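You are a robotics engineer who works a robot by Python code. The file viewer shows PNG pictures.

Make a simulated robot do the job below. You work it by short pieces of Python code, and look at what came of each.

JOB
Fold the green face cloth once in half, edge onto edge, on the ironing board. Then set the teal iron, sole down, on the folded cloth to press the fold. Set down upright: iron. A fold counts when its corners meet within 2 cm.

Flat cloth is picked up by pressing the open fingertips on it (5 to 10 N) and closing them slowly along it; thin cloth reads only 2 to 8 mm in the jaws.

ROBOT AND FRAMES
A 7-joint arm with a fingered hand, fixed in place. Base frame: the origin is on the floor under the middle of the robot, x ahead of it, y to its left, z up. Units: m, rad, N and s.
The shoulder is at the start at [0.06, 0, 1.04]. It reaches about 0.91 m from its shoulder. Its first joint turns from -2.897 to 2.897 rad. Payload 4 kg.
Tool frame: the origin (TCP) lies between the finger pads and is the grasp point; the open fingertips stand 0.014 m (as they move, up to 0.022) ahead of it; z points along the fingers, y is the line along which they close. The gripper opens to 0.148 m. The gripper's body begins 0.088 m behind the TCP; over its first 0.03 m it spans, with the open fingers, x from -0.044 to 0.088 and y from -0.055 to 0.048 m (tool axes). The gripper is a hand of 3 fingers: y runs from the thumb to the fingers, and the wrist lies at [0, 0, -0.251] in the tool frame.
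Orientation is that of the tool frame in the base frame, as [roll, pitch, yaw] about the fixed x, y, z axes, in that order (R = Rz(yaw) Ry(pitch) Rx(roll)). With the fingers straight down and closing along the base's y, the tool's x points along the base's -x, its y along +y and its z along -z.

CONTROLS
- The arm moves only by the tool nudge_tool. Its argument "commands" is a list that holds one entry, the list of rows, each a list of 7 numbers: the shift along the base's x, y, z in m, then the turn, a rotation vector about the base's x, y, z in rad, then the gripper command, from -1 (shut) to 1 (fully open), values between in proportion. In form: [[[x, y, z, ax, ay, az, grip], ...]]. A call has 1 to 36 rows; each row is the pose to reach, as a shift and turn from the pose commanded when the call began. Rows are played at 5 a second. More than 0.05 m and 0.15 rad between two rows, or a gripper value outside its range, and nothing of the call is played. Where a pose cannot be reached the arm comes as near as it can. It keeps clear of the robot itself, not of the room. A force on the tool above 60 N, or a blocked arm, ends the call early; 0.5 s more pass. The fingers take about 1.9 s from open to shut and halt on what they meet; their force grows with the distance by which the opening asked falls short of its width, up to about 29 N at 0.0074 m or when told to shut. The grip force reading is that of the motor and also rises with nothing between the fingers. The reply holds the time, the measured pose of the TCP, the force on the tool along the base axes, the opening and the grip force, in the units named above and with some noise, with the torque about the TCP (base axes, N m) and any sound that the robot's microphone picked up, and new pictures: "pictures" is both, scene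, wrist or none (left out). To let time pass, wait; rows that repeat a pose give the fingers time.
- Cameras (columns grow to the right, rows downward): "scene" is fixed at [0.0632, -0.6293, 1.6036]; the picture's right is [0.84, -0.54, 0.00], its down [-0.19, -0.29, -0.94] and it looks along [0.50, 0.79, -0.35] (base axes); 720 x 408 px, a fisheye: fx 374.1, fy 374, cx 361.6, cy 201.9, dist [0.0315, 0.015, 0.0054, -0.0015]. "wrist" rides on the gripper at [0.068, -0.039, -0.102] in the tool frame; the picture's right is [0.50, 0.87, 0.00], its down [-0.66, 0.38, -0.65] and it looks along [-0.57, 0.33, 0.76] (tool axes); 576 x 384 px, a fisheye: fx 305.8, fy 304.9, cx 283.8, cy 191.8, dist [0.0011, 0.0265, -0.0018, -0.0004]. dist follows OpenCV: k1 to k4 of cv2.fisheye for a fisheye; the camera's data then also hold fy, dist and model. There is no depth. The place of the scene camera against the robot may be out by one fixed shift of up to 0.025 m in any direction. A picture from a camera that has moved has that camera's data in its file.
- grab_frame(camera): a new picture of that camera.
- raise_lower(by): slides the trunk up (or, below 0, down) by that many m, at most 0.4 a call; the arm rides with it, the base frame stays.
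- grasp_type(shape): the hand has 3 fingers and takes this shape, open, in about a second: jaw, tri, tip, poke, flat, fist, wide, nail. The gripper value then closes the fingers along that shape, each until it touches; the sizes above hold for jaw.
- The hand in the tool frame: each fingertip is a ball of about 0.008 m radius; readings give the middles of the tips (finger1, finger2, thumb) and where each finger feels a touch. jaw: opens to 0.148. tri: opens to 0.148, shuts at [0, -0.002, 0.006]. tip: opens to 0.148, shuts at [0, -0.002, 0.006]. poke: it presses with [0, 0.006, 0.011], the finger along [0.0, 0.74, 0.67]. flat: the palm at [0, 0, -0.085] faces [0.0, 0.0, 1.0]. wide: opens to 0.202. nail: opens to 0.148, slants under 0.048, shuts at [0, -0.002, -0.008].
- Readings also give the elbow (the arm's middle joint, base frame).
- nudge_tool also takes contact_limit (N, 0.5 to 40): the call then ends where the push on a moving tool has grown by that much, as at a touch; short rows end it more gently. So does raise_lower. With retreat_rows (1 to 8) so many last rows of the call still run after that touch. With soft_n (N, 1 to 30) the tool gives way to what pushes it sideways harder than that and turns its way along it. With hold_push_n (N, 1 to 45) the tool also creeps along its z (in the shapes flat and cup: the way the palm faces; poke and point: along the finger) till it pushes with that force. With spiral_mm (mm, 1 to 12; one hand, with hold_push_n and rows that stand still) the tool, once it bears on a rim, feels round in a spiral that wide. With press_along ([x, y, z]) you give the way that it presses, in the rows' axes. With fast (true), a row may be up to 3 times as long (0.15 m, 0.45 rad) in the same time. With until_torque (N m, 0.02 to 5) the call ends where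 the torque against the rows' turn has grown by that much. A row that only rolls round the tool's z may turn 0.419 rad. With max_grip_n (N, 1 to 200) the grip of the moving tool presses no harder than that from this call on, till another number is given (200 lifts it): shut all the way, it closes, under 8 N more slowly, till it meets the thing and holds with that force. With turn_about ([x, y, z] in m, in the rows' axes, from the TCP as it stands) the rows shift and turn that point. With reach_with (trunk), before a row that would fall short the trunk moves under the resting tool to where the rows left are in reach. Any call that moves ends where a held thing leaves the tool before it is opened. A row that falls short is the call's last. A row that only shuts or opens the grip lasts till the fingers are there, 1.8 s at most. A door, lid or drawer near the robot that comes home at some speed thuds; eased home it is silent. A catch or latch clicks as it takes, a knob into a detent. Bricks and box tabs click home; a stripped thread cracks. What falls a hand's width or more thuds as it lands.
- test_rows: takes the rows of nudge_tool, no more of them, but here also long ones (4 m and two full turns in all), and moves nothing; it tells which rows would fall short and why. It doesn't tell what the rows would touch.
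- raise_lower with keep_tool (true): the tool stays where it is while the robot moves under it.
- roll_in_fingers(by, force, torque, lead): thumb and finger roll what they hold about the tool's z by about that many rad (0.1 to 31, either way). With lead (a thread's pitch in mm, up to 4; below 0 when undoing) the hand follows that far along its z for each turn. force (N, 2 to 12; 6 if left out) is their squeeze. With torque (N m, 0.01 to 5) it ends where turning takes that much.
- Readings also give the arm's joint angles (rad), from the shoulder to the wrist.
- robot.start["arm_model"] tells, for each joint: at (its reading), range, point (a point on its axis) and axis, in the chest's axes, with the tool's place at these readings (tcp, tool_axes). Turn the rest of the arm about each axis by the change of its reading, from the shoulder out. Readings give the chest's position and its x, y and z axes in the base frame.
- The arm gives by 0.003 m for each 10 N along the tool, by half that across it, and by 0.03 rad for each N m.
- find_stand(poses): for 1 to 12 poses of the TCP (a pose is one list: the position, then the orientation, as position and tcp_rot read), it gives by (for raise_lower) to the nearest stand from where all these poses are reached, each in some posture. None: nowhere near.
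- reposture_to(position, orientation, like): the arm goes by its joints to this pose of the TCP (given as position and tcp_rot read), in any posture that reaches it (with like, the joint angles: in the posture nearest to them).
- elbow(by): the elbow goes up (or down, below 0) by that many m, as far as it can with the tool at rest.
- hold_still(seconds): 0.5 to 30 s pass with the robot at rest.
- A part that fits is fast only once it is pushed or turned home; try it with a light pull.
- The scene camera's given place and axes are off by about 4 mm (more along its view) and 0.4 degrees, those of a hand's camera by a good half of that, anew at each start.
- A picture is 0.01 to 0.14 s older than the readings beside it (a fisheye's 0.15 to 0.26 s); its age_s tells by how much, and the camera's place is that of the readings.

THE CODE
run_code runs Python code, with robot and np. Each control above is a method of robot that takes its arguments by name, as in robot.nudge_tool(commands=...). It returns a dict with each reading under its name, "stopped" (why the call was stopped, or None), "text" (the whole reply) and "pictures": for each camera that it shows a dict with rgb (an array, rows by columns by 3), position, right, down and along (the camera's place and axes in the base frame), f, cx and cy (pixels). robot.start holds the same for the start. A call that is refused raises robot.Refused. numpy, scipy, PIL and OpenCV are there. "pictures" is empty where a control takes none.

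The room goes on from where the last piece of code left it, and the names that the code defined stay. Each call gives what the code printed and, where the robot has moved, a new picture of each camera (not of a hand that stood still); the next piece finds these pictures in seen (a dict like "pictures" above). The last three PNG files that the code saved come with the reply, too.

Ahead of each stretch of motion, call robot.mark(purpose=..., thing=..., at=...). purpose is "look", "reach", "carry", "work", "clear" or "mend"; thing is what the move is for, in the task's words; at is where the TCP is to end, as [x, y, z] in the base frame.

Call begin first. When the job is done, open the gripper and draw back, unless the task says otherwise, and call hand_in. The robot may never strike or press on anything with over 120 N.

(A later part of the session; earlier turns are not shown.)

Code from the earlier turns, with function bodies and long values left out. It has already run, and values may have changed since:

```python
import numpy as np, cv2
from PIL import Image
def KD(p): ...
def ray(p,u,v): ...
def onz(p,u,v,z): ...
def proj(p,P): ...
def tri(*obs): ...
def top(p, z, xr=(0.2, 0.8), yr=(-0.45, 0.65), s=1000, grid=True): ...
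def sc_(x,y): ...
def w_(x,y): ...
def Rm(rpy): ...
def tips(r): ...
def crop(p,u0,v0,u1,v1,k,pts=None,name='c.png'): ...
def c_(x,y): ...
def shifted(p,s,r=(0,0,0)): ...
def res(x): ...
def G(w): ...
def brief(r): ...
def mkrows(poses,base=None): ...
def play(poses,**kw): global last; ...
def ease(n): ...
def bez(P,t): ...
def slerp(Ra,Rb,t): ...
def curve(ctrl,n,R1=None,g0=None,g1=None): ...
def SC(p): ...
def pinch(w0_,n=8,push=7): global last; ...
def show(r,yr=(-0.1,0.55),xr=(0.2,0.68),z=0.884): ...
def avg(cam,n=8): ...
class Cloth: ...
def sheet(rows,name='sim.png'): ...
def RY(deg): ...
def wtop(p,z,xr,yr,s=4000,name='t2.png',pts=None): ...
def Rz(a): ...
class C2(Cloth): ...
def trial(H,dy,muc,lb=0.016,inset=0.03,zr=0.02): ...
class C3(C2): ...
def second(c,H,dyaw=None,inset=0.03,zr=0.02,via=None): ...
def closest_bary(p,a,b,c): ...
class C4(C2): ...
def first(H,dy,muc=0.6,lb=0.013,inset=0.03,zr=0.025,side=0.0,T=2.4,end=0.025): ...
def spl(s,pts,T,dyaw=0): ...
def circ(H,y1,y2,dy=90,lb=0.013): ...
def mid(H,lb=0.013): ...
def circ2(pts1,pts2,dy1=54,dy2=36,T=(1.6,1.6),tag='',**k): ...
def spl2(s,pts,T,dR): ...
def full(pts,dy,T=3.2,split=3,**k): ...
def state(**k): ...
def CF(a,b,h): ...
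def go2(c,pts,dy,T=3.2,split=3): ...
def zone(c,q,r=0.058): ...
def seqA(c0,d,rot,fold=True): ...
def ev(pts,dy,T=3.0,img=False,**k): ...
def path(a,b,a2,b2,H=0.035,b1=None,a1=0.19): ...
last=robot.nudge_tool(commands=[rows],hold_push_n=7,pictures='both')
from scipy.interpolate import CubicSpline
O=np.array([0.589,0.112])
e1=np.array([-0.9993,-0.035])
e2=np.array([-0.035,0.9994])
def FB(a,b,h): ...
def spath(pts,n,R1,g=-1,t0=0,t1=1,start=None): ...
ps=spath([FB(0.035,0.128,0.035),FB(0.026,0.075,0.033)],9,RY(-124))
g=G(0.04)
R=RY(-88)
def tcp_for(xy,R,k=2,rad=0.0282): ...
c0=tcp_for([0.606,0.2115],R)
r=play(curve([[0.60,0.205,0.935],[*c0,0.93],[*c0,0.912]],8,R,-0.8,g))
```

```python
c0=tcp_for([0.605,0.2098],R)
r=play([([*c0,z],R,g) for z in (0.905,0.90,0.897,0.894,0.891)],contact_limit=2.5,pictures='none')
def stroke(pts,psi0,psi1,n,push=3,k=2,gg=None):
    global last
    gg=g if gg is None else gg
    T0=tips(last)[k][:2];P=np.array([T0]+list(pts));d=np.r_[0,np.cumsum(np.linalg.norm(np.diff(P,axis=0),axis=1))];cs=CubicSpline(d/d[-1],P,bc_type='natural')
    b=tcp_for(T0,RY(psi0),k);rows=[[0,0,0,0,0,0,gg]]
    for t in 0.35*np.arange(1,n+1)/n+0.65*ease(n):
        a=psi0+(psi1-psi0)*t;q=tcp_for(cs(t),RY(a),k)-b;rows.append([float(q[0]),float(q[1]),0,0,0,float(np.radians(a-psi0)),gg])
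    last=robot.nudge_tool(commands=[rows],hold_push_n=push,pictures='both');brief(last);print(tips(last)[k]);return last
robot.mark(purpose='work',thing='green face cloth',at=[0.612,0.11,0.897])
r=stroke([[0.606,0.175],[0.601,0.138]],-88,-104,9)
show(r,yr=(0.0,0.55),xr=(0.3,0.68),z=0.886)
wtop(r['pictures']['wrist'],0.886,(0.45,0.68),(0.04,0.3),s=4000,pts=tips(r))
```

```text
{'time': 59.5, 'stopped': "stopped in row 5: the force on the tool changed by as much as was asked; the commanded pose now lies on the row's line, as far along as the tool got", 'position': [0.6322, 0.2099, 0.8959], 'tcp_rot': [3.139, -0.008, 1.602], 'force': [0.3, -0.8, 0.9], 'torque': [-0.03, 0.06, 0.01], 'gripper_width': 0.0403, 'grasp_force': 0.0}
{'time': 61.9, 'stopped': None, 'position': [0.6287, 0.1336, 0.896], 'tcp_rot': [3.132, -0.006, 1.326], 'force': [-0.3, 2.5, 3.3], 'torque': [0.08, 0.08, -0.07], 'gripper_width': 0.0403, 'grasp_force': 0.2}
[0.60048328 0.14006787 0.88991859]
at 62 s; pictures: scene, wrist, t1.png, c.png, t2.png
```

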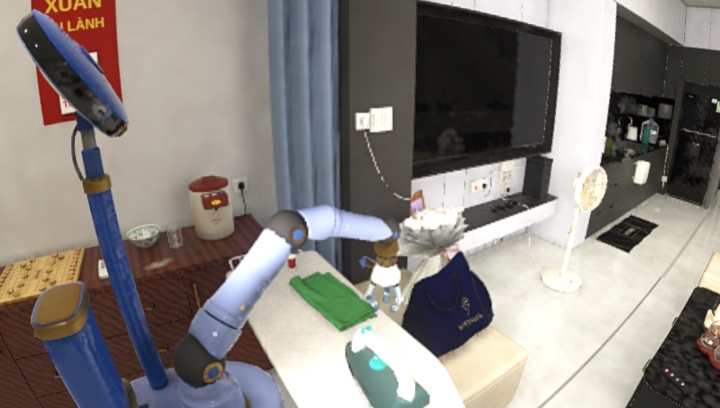

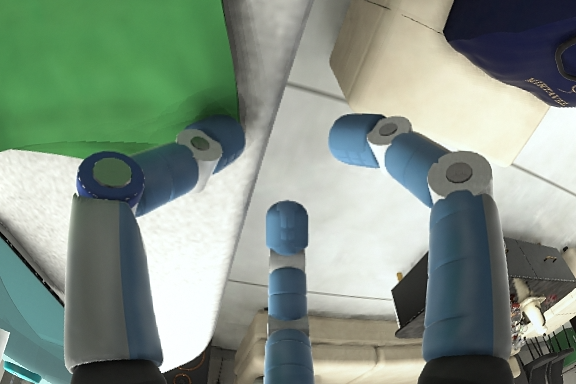

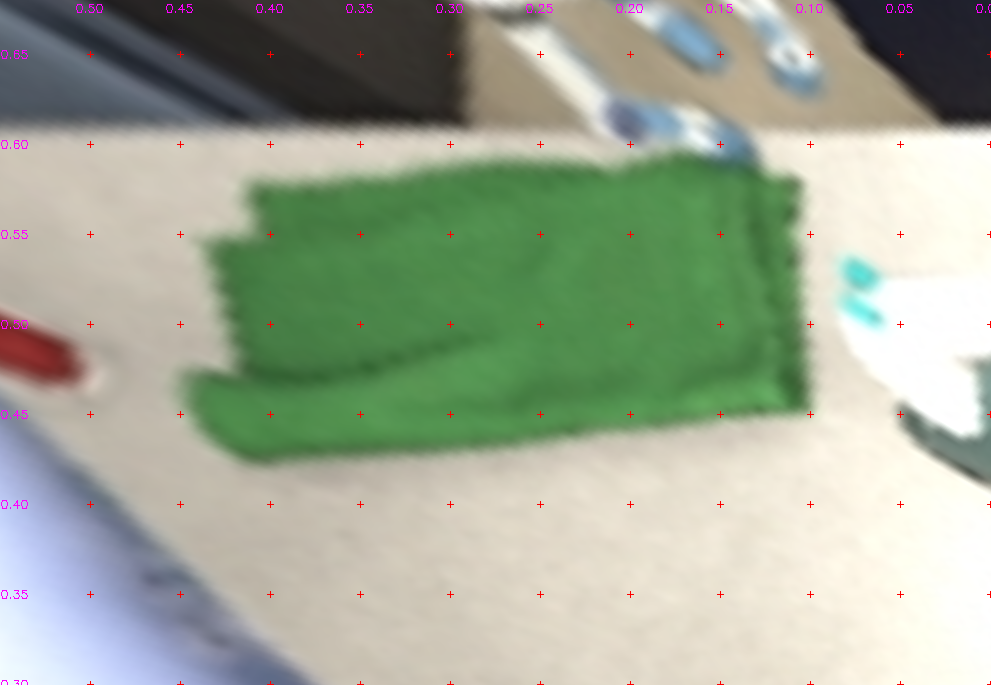

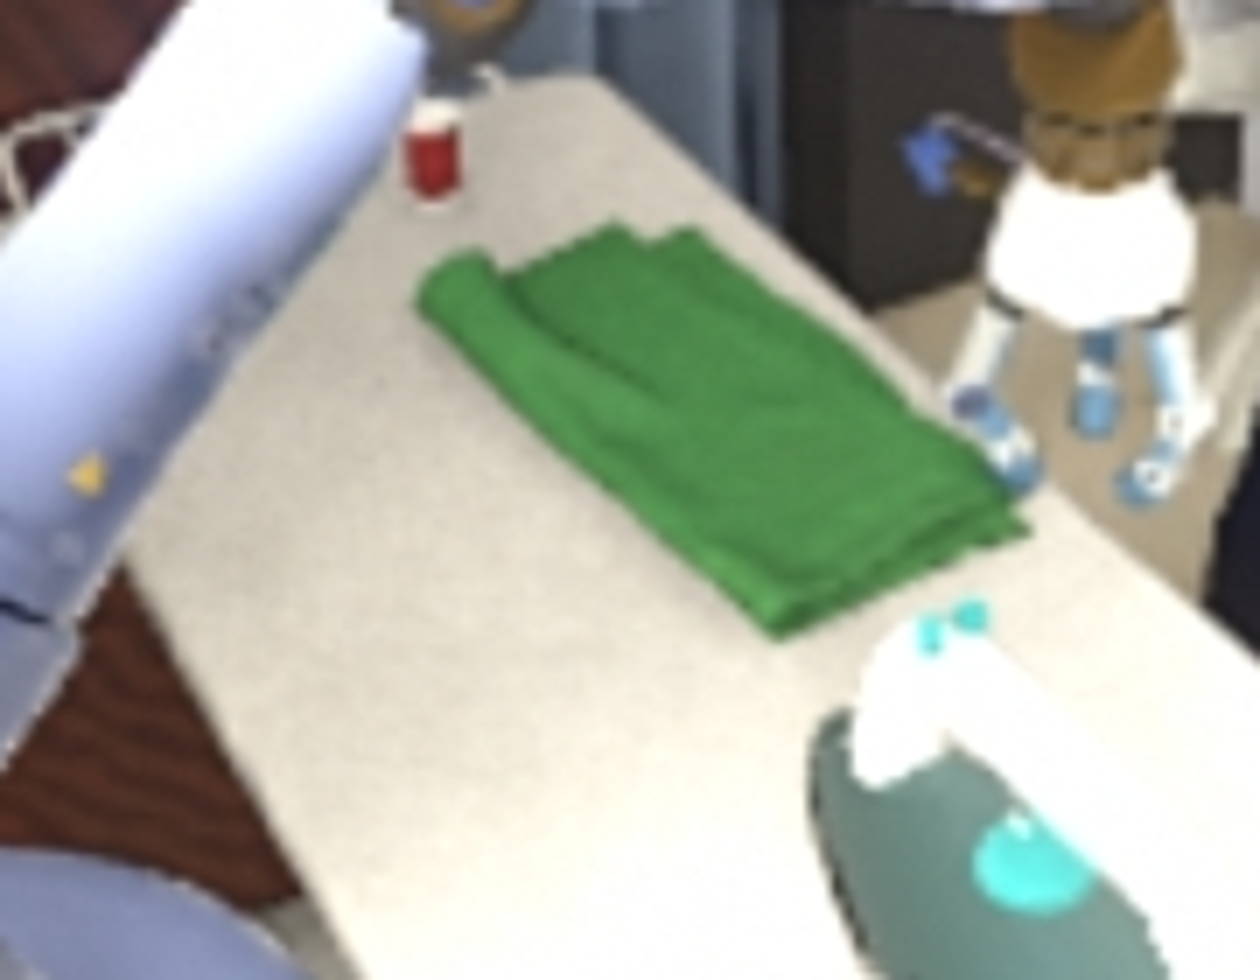

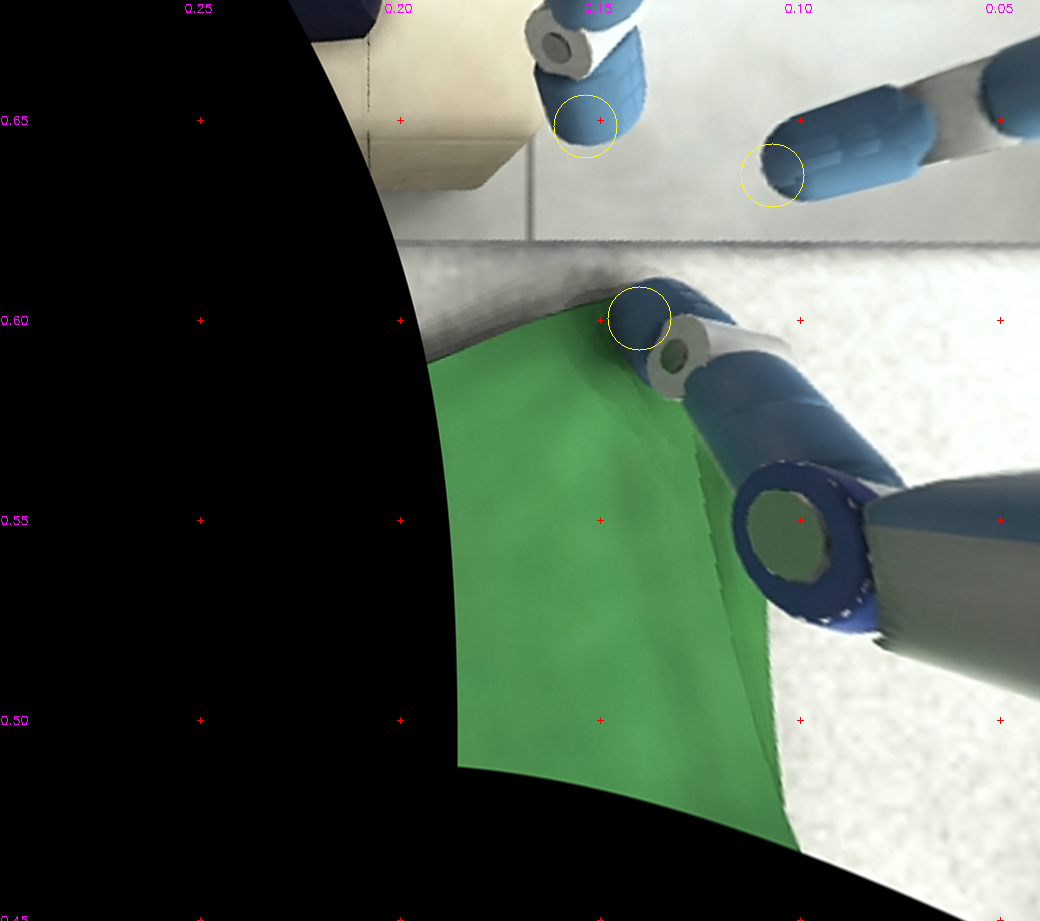

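```python
r=stroke([[0.597,0.127],[0.592,0.1155]],-104,-114,5,push=2.5)
show(r,yr=(0.0,0.55),xr=(0.3,0.68),z=0.886)
wtop(r['pictures']['wrist'],0.886,(0.45,0.68),(0.04,0.3),s=4000,pts=tips(r))
```

```text
{'time': 63.7, 'stopped': None, 'position': [0.619, 0.1029, 0.8949], 'tcp_rot': [3.138, -0.007, 1.147], 'force': [0.0, 1.2, 1.4], 'torque': [0.03, 0.05, -0.05], 'gripper_width': 0.0407, 'grasp_force': 0.1}
[0.5937231  0.11490246 0.88830311]
at 64 s; pictures: scene, wrist, t1.png, c.png, t2.png
```

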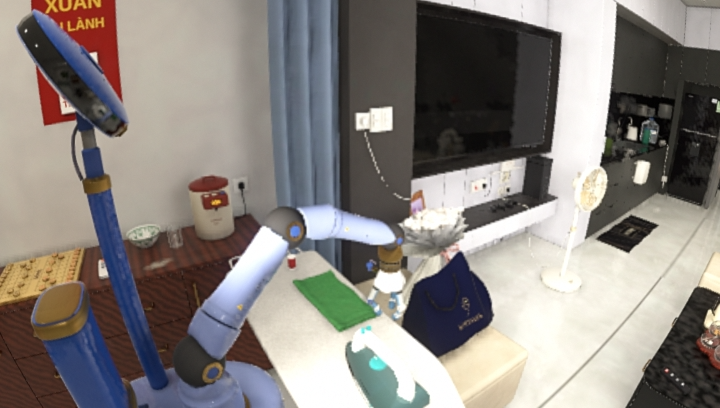

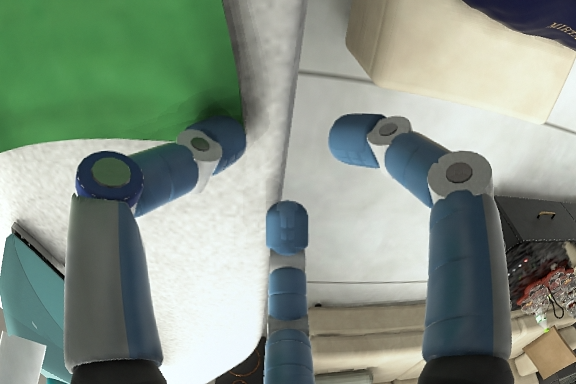

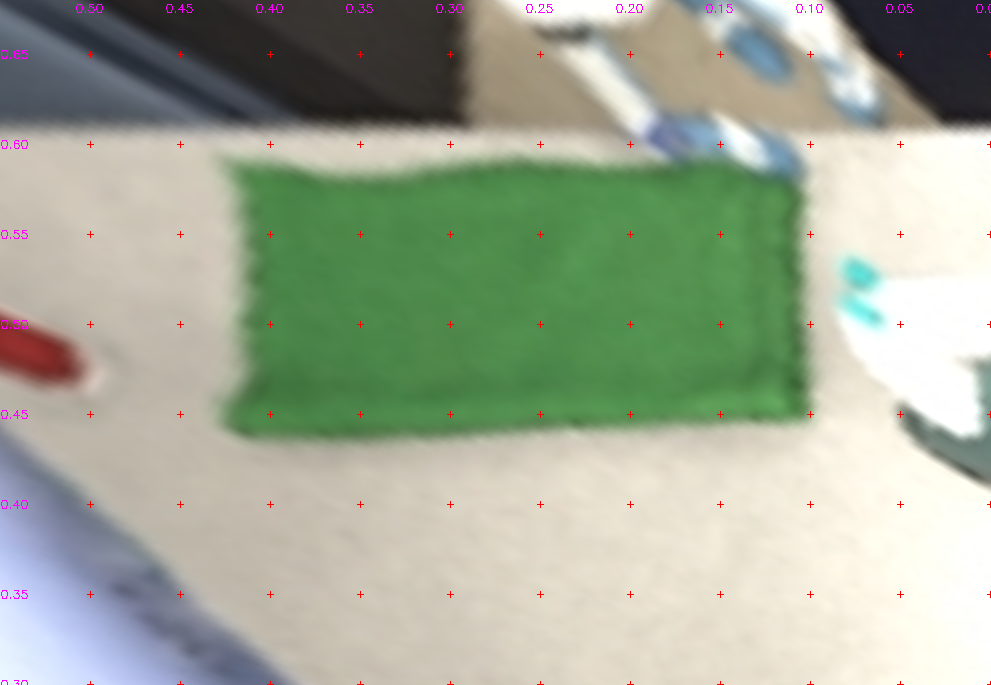

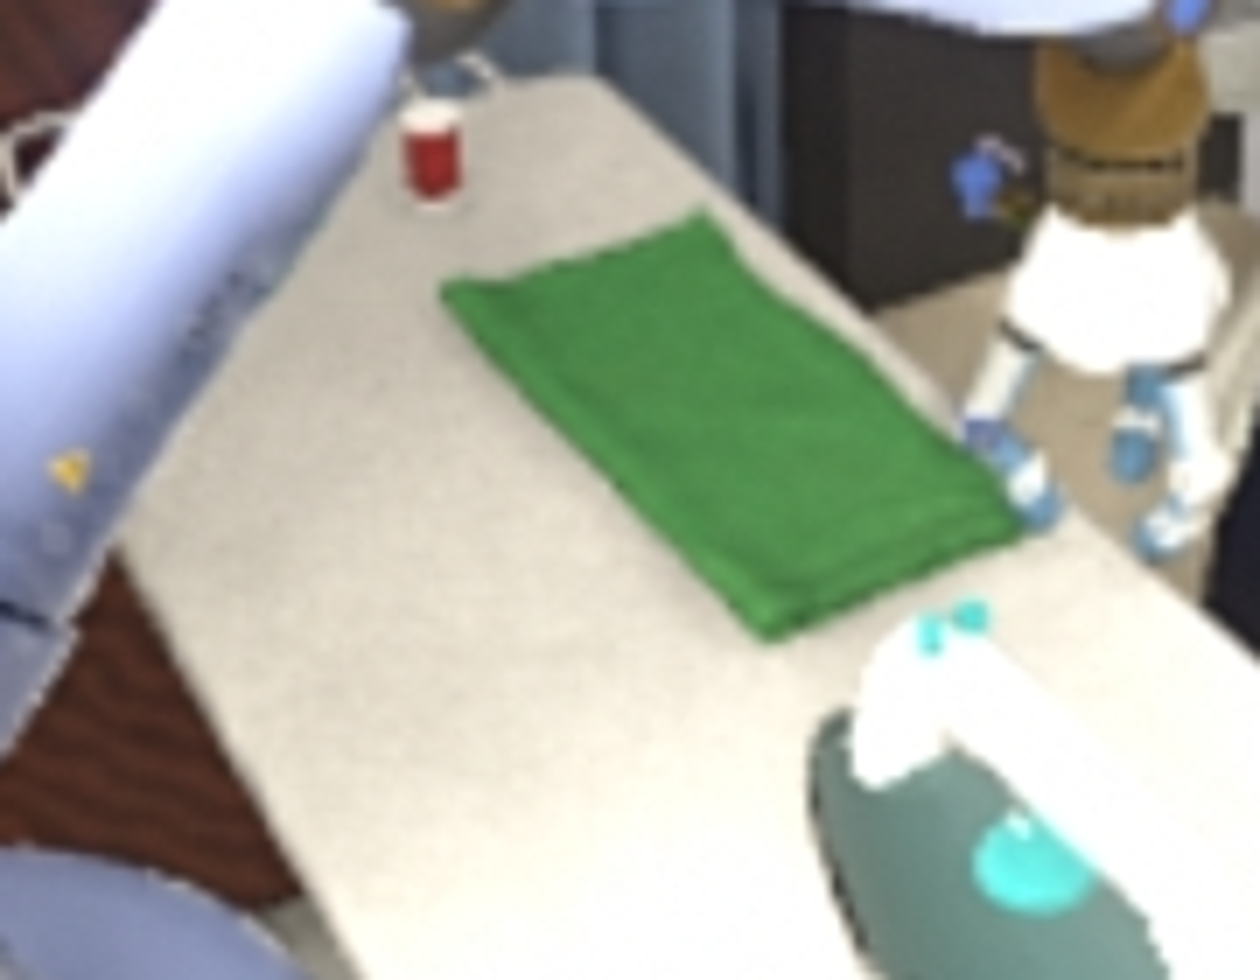

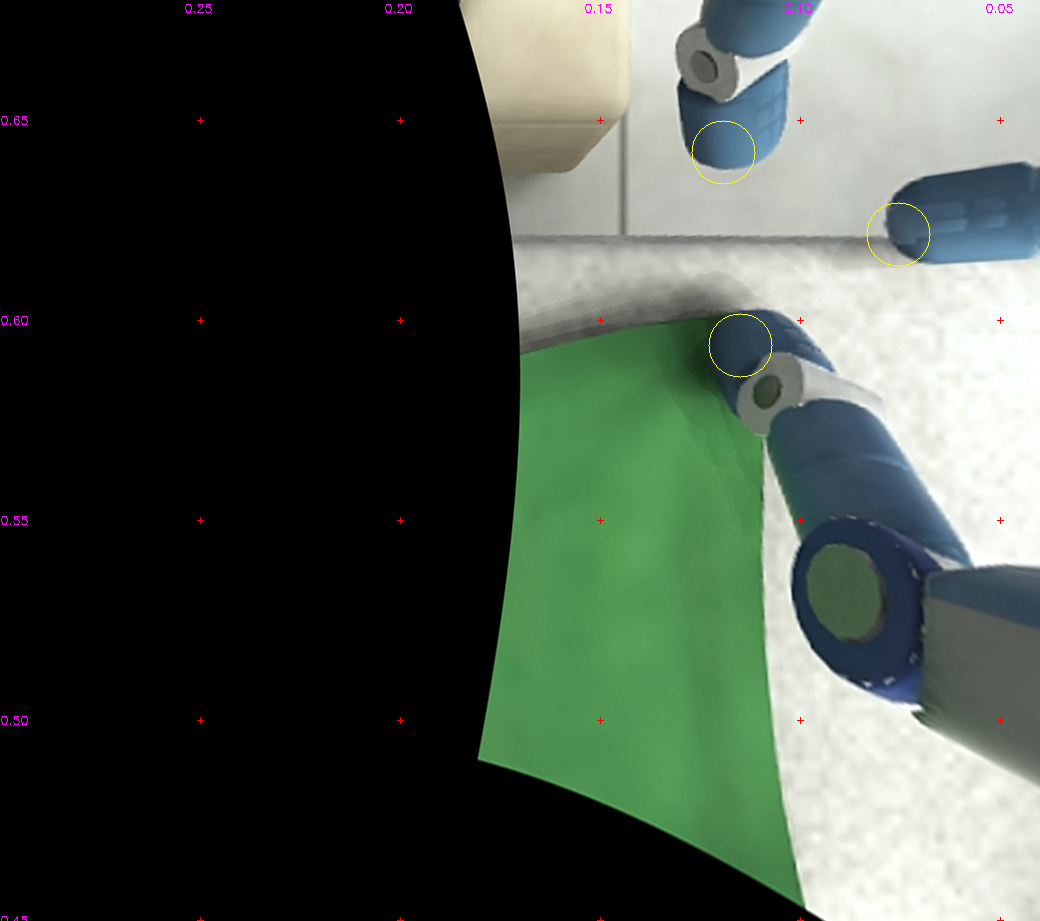

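```python
robot.mark(purpose='clear',thing='green face cloth',at=[0.615,0.10,0.945])
p0=np.array(last['position'])
r=play(curve([p0+[0,0,0.02],[0.615,0.098,0.945]],5,RY(-112),g,g))
w4=avg('wrist',3);s4=avg('scene',6)
wtop(w4,0.886,(0.43,0.65),(0.05,0.25),s=5000)
crop(w4,100,0,300,160,6,name='c.png');crop(s4,285,262,390,338,13,name='t1.png')
```

```text
{'time': 65.1, 'stopped': None, 'position': [0.6153, 0.0996, 0.9456], 'tcp_rot': [3.138, 0.003, 1.189], 'force': [-0.1, -0.6, 0.5], 'torque': [0.0, -0.02, 0.02], 'gripper_width': 0.0417, 'grasp_force': 0.0}
at 65 s; pictures: scene, wrist, t2.png, c.png, t1.png
```

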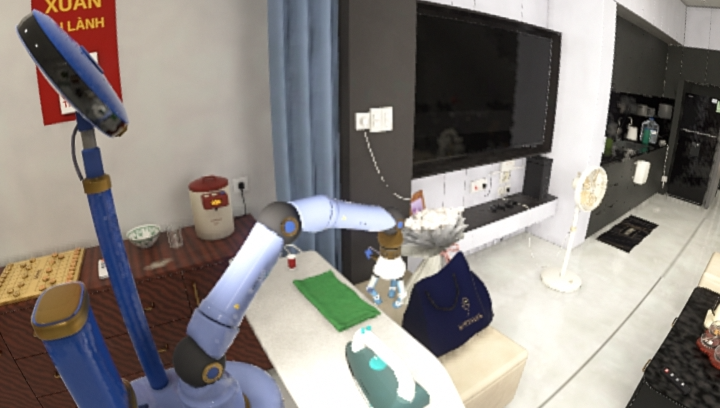

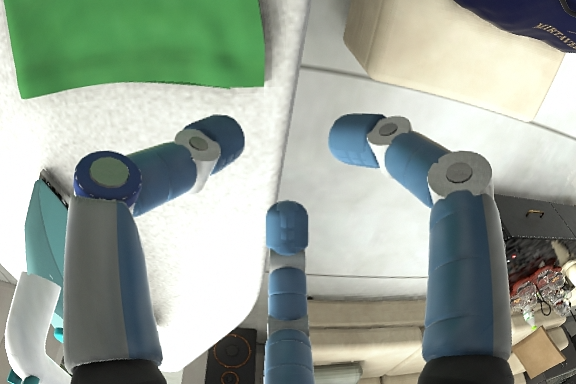

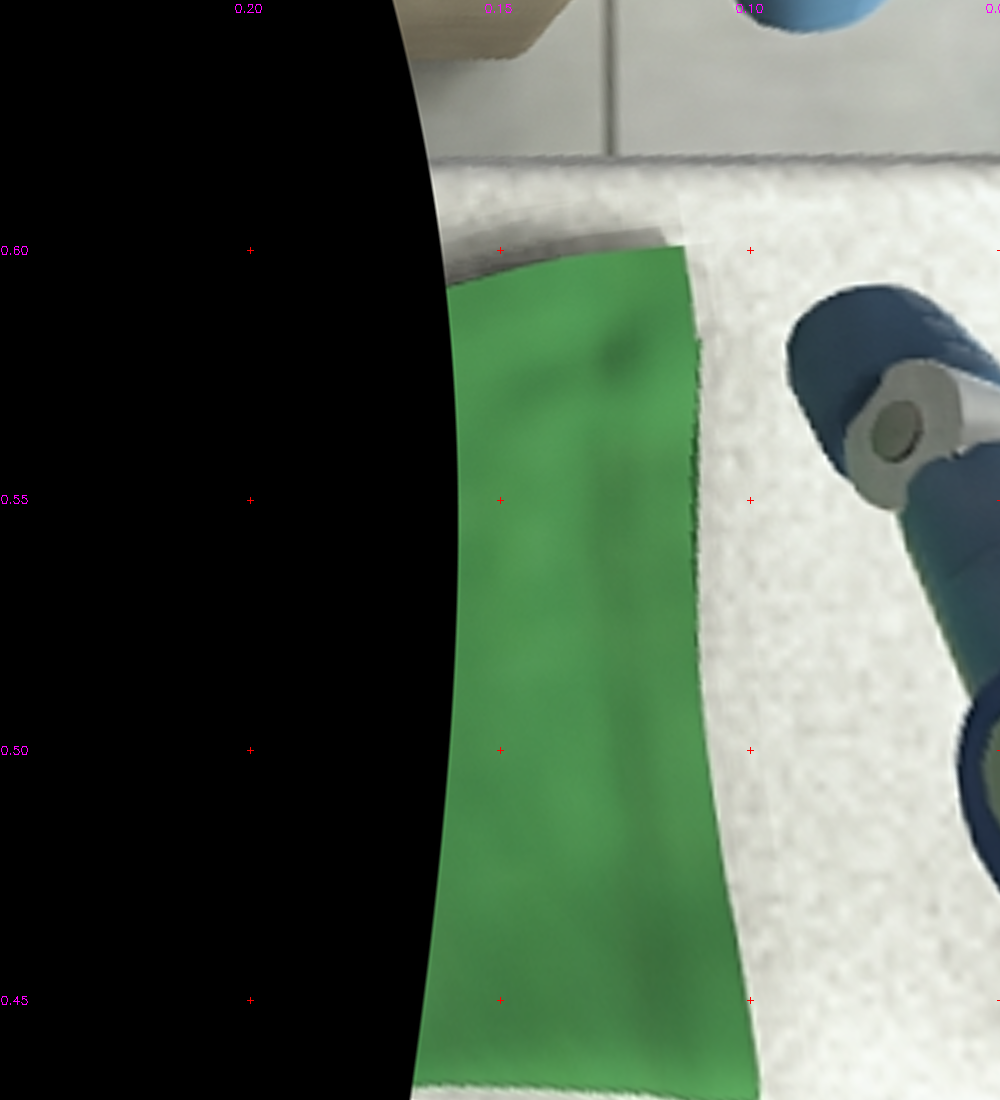

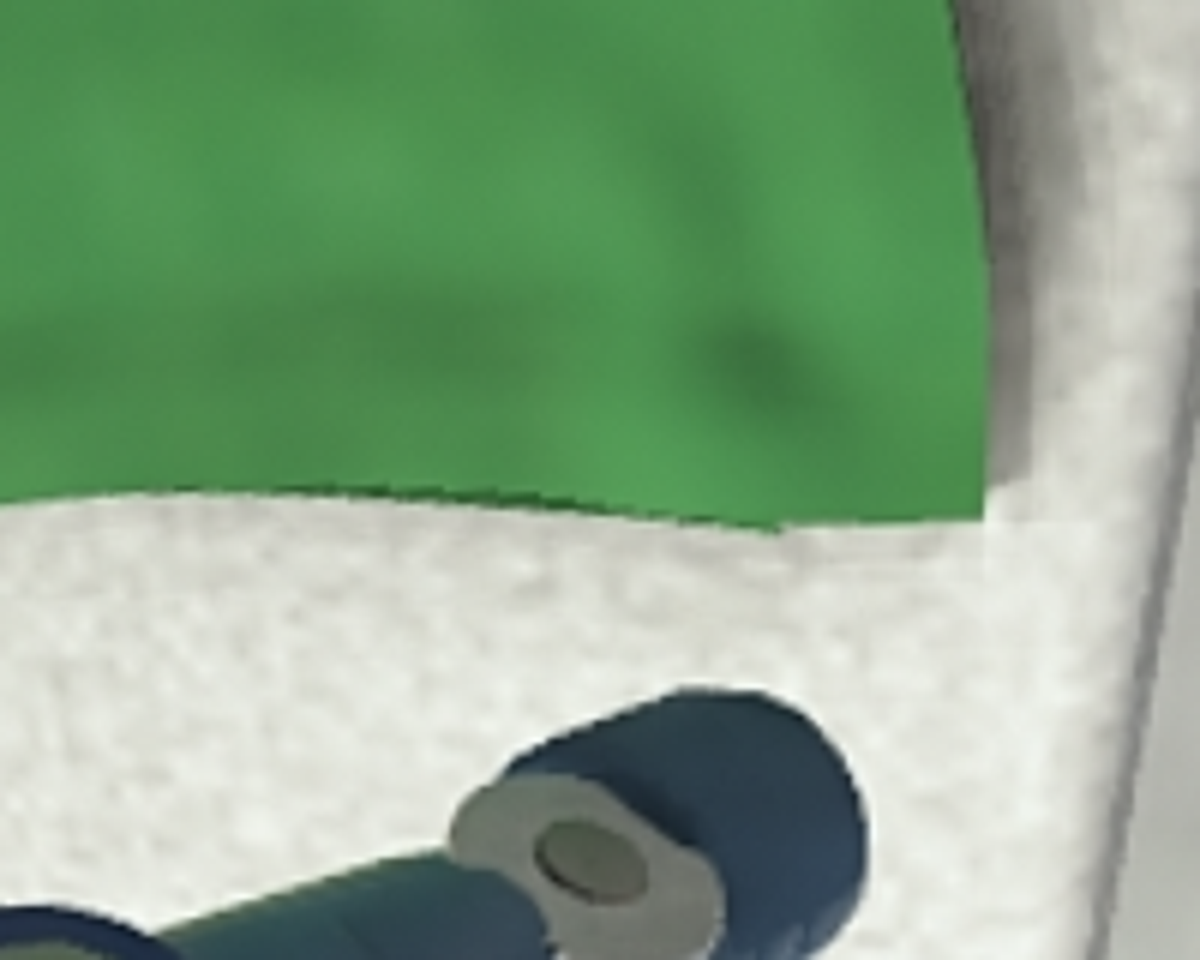

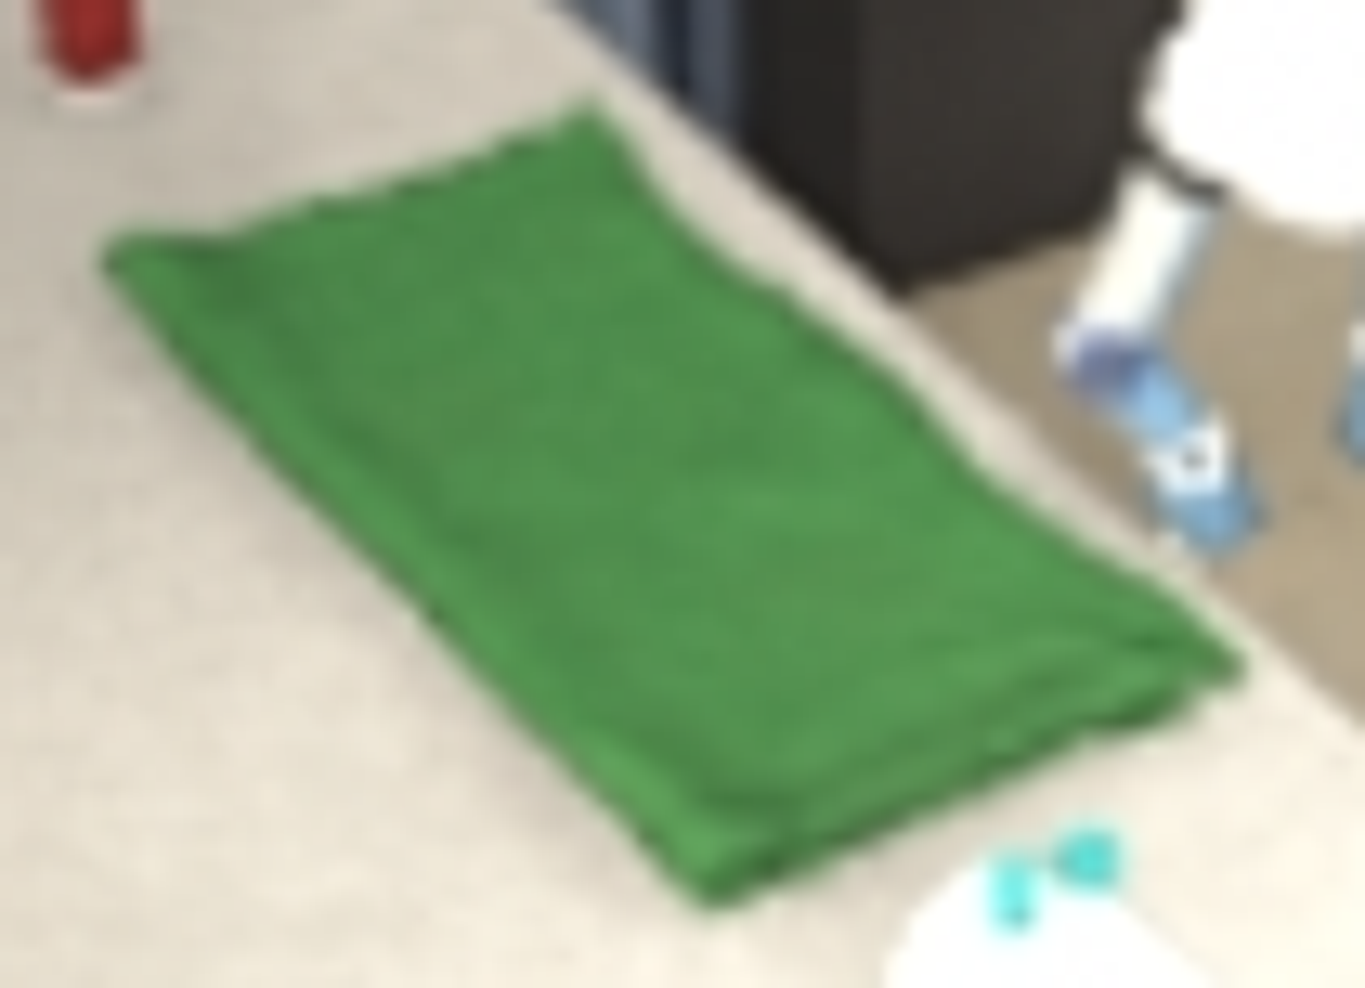

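```python
R=RY(-90)
robot.mark(purpose='reach',thing='green face cloth',at=[0.475,0.25,0.90])
r=play(curve([[0.55,0.18,0.955],[0.475,0.25,0.95],[0.475,0.25,0.917]],10,R,g,1),pictures='none')
r=play([([0.475,0.25,z],R,1) for z in (0.909,0.904,0.90,0.897,0.894)],contact_limit=2.5)
print(tips(r));wA=r['pictures']['wrist'];sA=r['pictures']['scene']
robot.mark(purpose='work',thing='green face cloth',at=[0.46,0.247,0.899])
rows=[[0,0,0,0,0,0,1]]+[[-0.015*t,-0.003*t,0,0,0,0,1] for t in ease(5)]
last=robot.nudge_tool(commands=[rows],hold_push_n=2.5,pictures='both'); brief(last); r=last;print(tips(r))
wB=r['pictures']['wrist'];sB=r['pictures']['scene']
def pair(a,b,name,**k): Image.fromarray(np.hstack([top(a,**k),top(b,**k)])).save(name)
pair(wA,wB,'t2.png',z=0.886,xr=(0.38,0.65),yr=(0.06,0.3),s=3000)
pair(SC(sA),SC(sB),'t1.png',z=0.886,xr=(0.38,0.65),yr=(0.06,0.48),s=1800)
crop(sB,285,262,390,338,13,name='c.png')
```

```text
{'time': 67.6, 'stopped': None, 'position': [0.473, 0.2501, 0.9177], 'tcp_rot': [-3.139, 0.002, 1.572], 'force': [-0.5, -0.4, -0.7], 'torque': [0.0, 0.0, 0.01], 'gripper_width': 0.1212, 'grasp_force': 0.2}
{'time': 69.3, 'stopped': "stopped in row 5: the force on the tool changed by as much as was asked; the commanded pose now lies on the row's line, as far along as the tool got", 'position': [0.4757, 0.2486, 0.8989], 'tcp_rot': [3.135, -0.004, 1.571], 'force': [-0.2, -0.5, 0.5], 'torque': [0.02, -0.07, -0.03], 'gripper_width': 0.1477, 'grasp_force': 0.0}
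[[0.51652157 0.31962907 0.89385314]
 [0.51705342 0.17613191 0.89288245]
 [0.39414147 0.24790955 0.89235943]]
{'time': 70.8, 'stopped': None, 'position': [0.4604, 0.2449, 0.8992], 'tcp_rot': [3.133, -0.005, 1.571], 'force': [0.9, 0.3, 1.8], 'torque': [-0.06, -0.12, 0.06], 'gripper_width': 0.1467, 'grasp_force': 0.1}
[[0.50072535 0.3156296  0.89510001]
 [0.50266705 0.17383918 0.89290741]
 [0.37885471 0.2442169  0.89249565]]
at 71 s; pictures: scene, wrist, t2.png, t1.png, c.png
```

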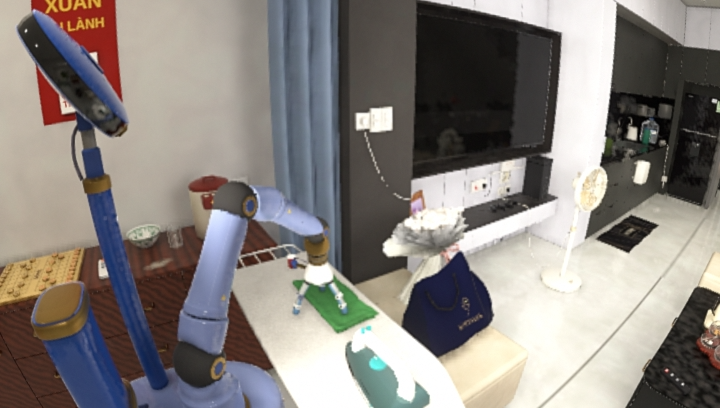

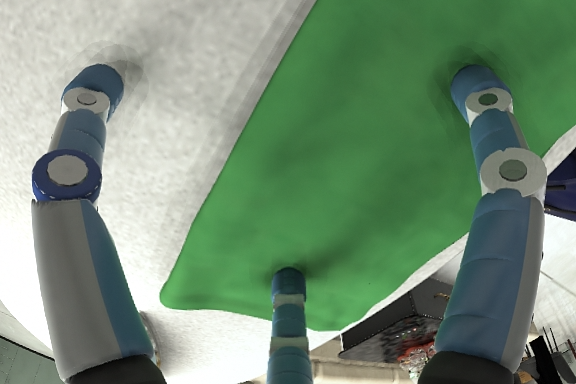

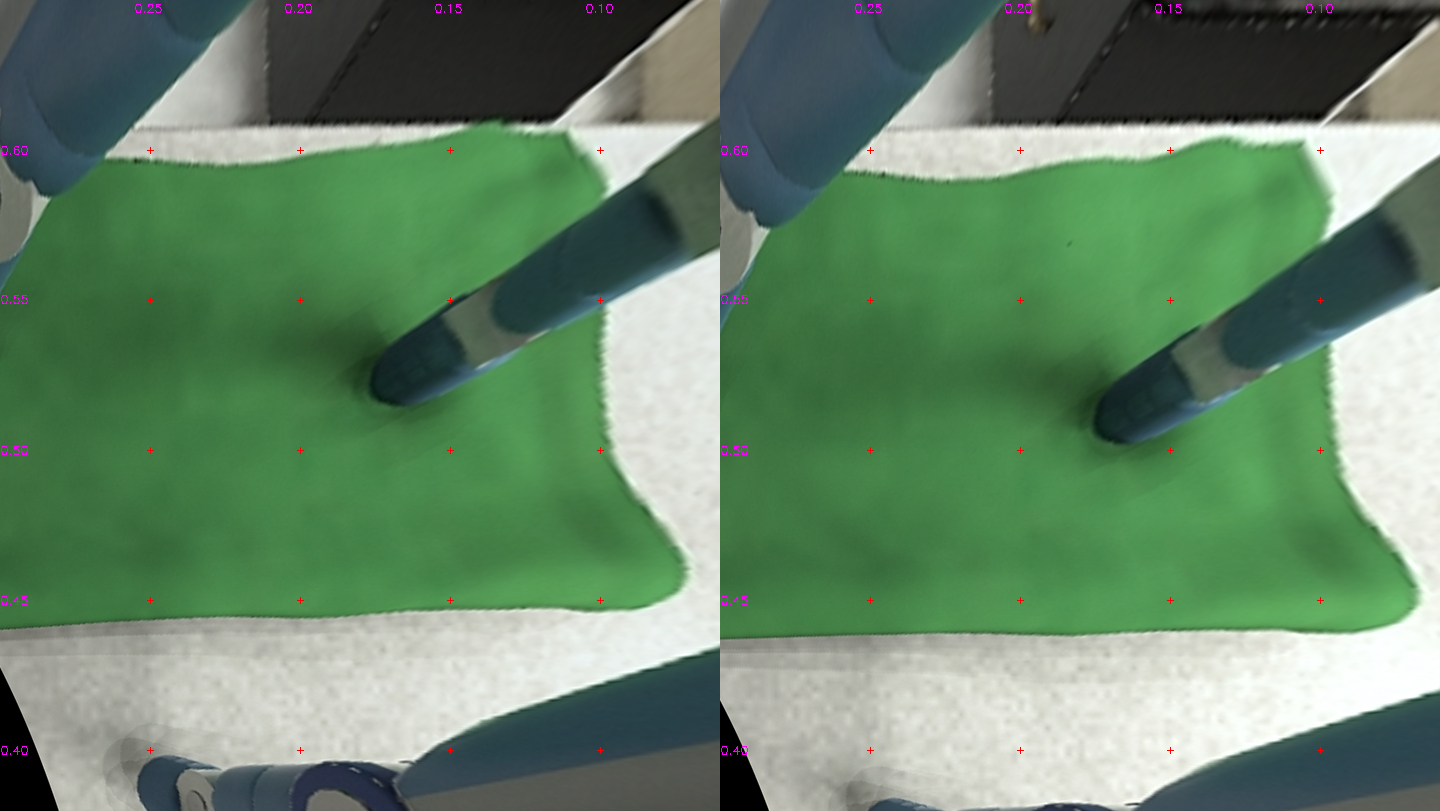

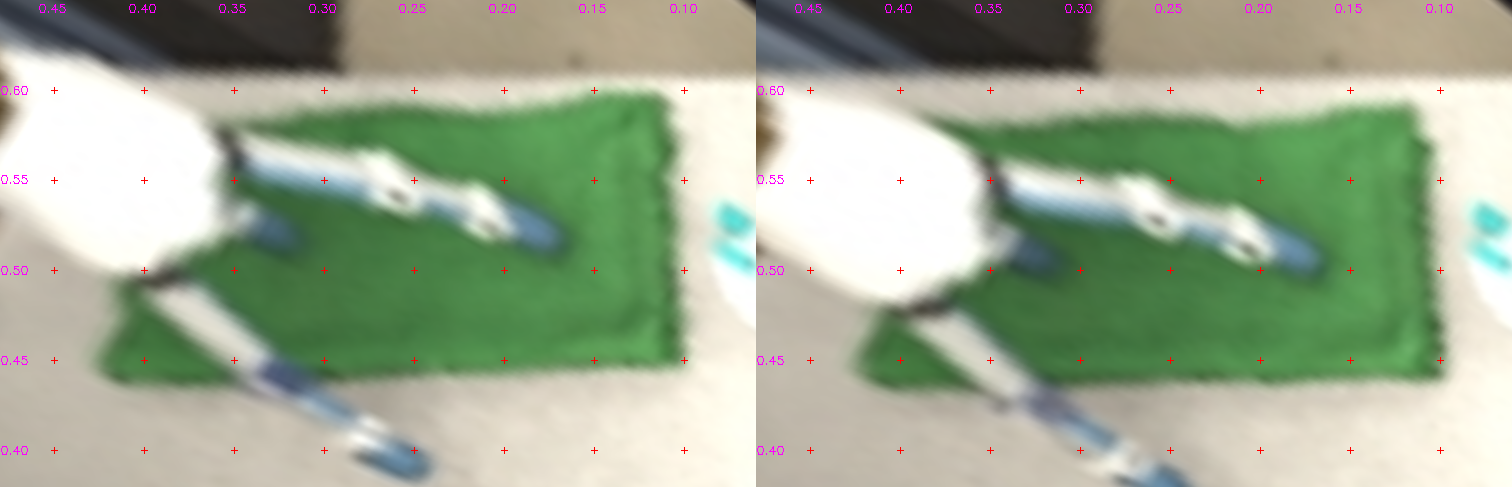

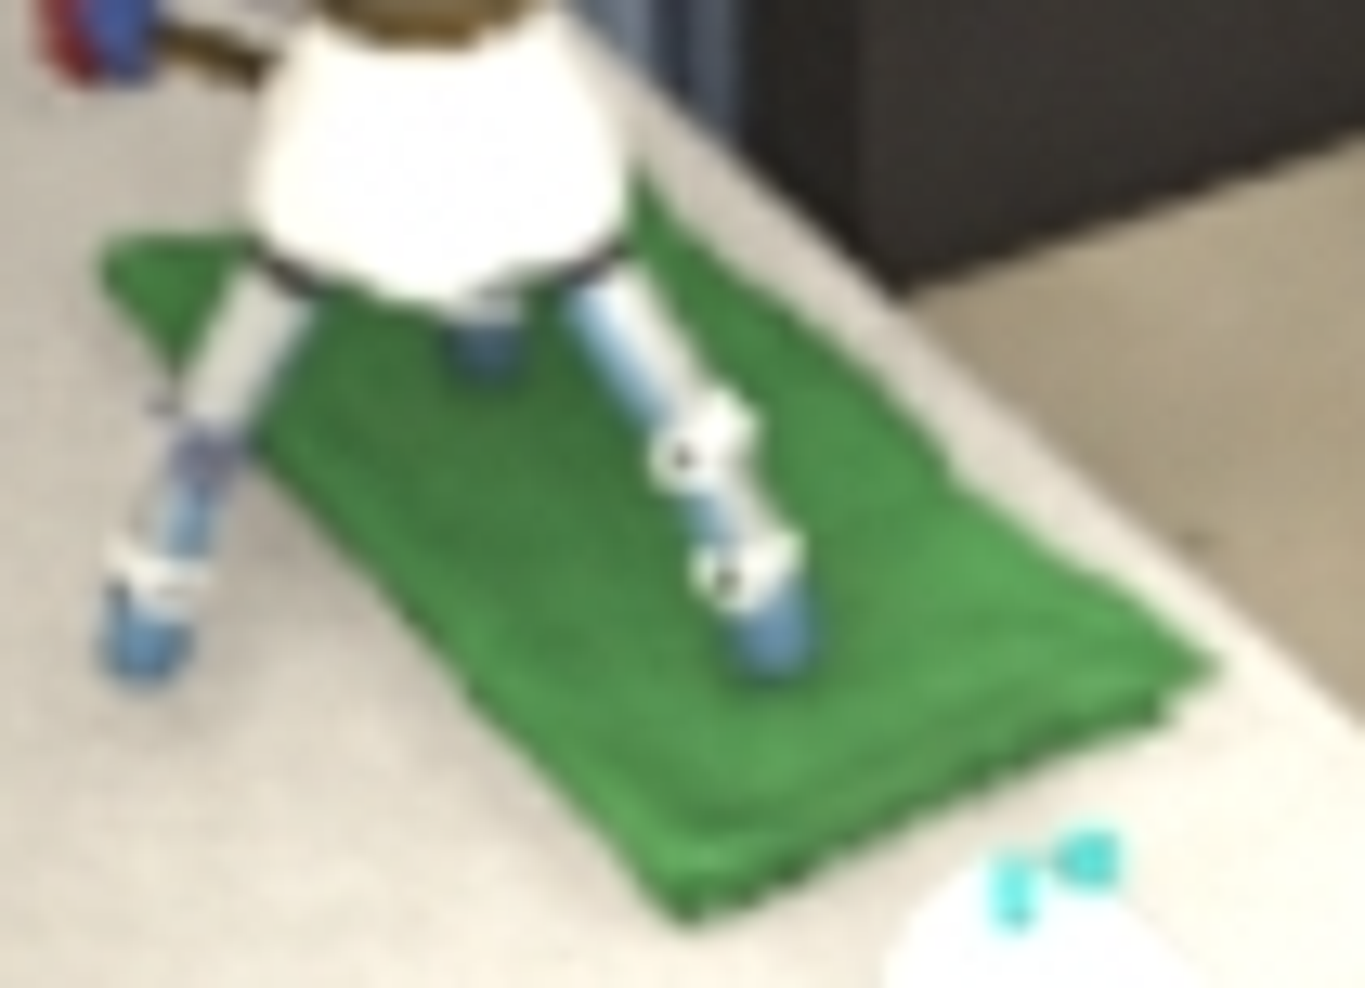

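```python
def cs_(x,y): return (285+(x+.5)/13-.5,262+(y+.5)/13-.5)
def cw_(x,y): return (100+(x+.5)/6-.5,(y+.5)/6-.5)
print(tri((w4,*cw_(984,519)),(SC(s4),*cs_(1252,668))),tri((w4,*cw_(780,532)),(SC(s4),*cs_(1198,710))))
g=G(0.04);R=RY(-110)
robot.mark(purpose='reach',thing='green face cloth',at=[0.598,0.445,0.897])
p0=np.array(last['position'])
ps=curve([p0+[0,0,0.09],[0.55,0.33,0.97],[0.598,0.445,0.975],[0.598,0.445,0.935]],13,R,1,g)
ps=[(p,Rr,1 if i<2 else max(g,1-(i-1)*0.2)) for i,(p,Rr,_) in enumerate(ps)]
r=play(ps)
w5=avg('wrist',3);s5=avg('scene',4)
wtop(w5,0.886,(0.42,0.65),(0.3,0.5),s=5000,pts=tips(r))
Image.fromarray(w5['rgb']).resize((1440,960),Image.LANCZOS).save('c.png');crop(s5,285,262,390,338,13,name='t1.png')
```

```text
(array([0.60051316, 0.11294056, 0.88381412]), [0.0006, 0.0006]) (array([0.58162233, 0.10845416, 0.88206114]), [0.0001, 0.0001])
{'time': 73.4, 'stopped': None, 'position': [0.5688, 0.3898, 0.9619], 'tcp_rot': [-3.14, 0.002, 1.328], 'force': [-0.2, -0.3, 0.1], 'torque': [0.01, -0.02, 0.0], 'gripper_width': 0.0457, 'grasp_force': 0.1}
at 73 s; pictures: scene, wrist, t2.png, c.png, t1.png
```

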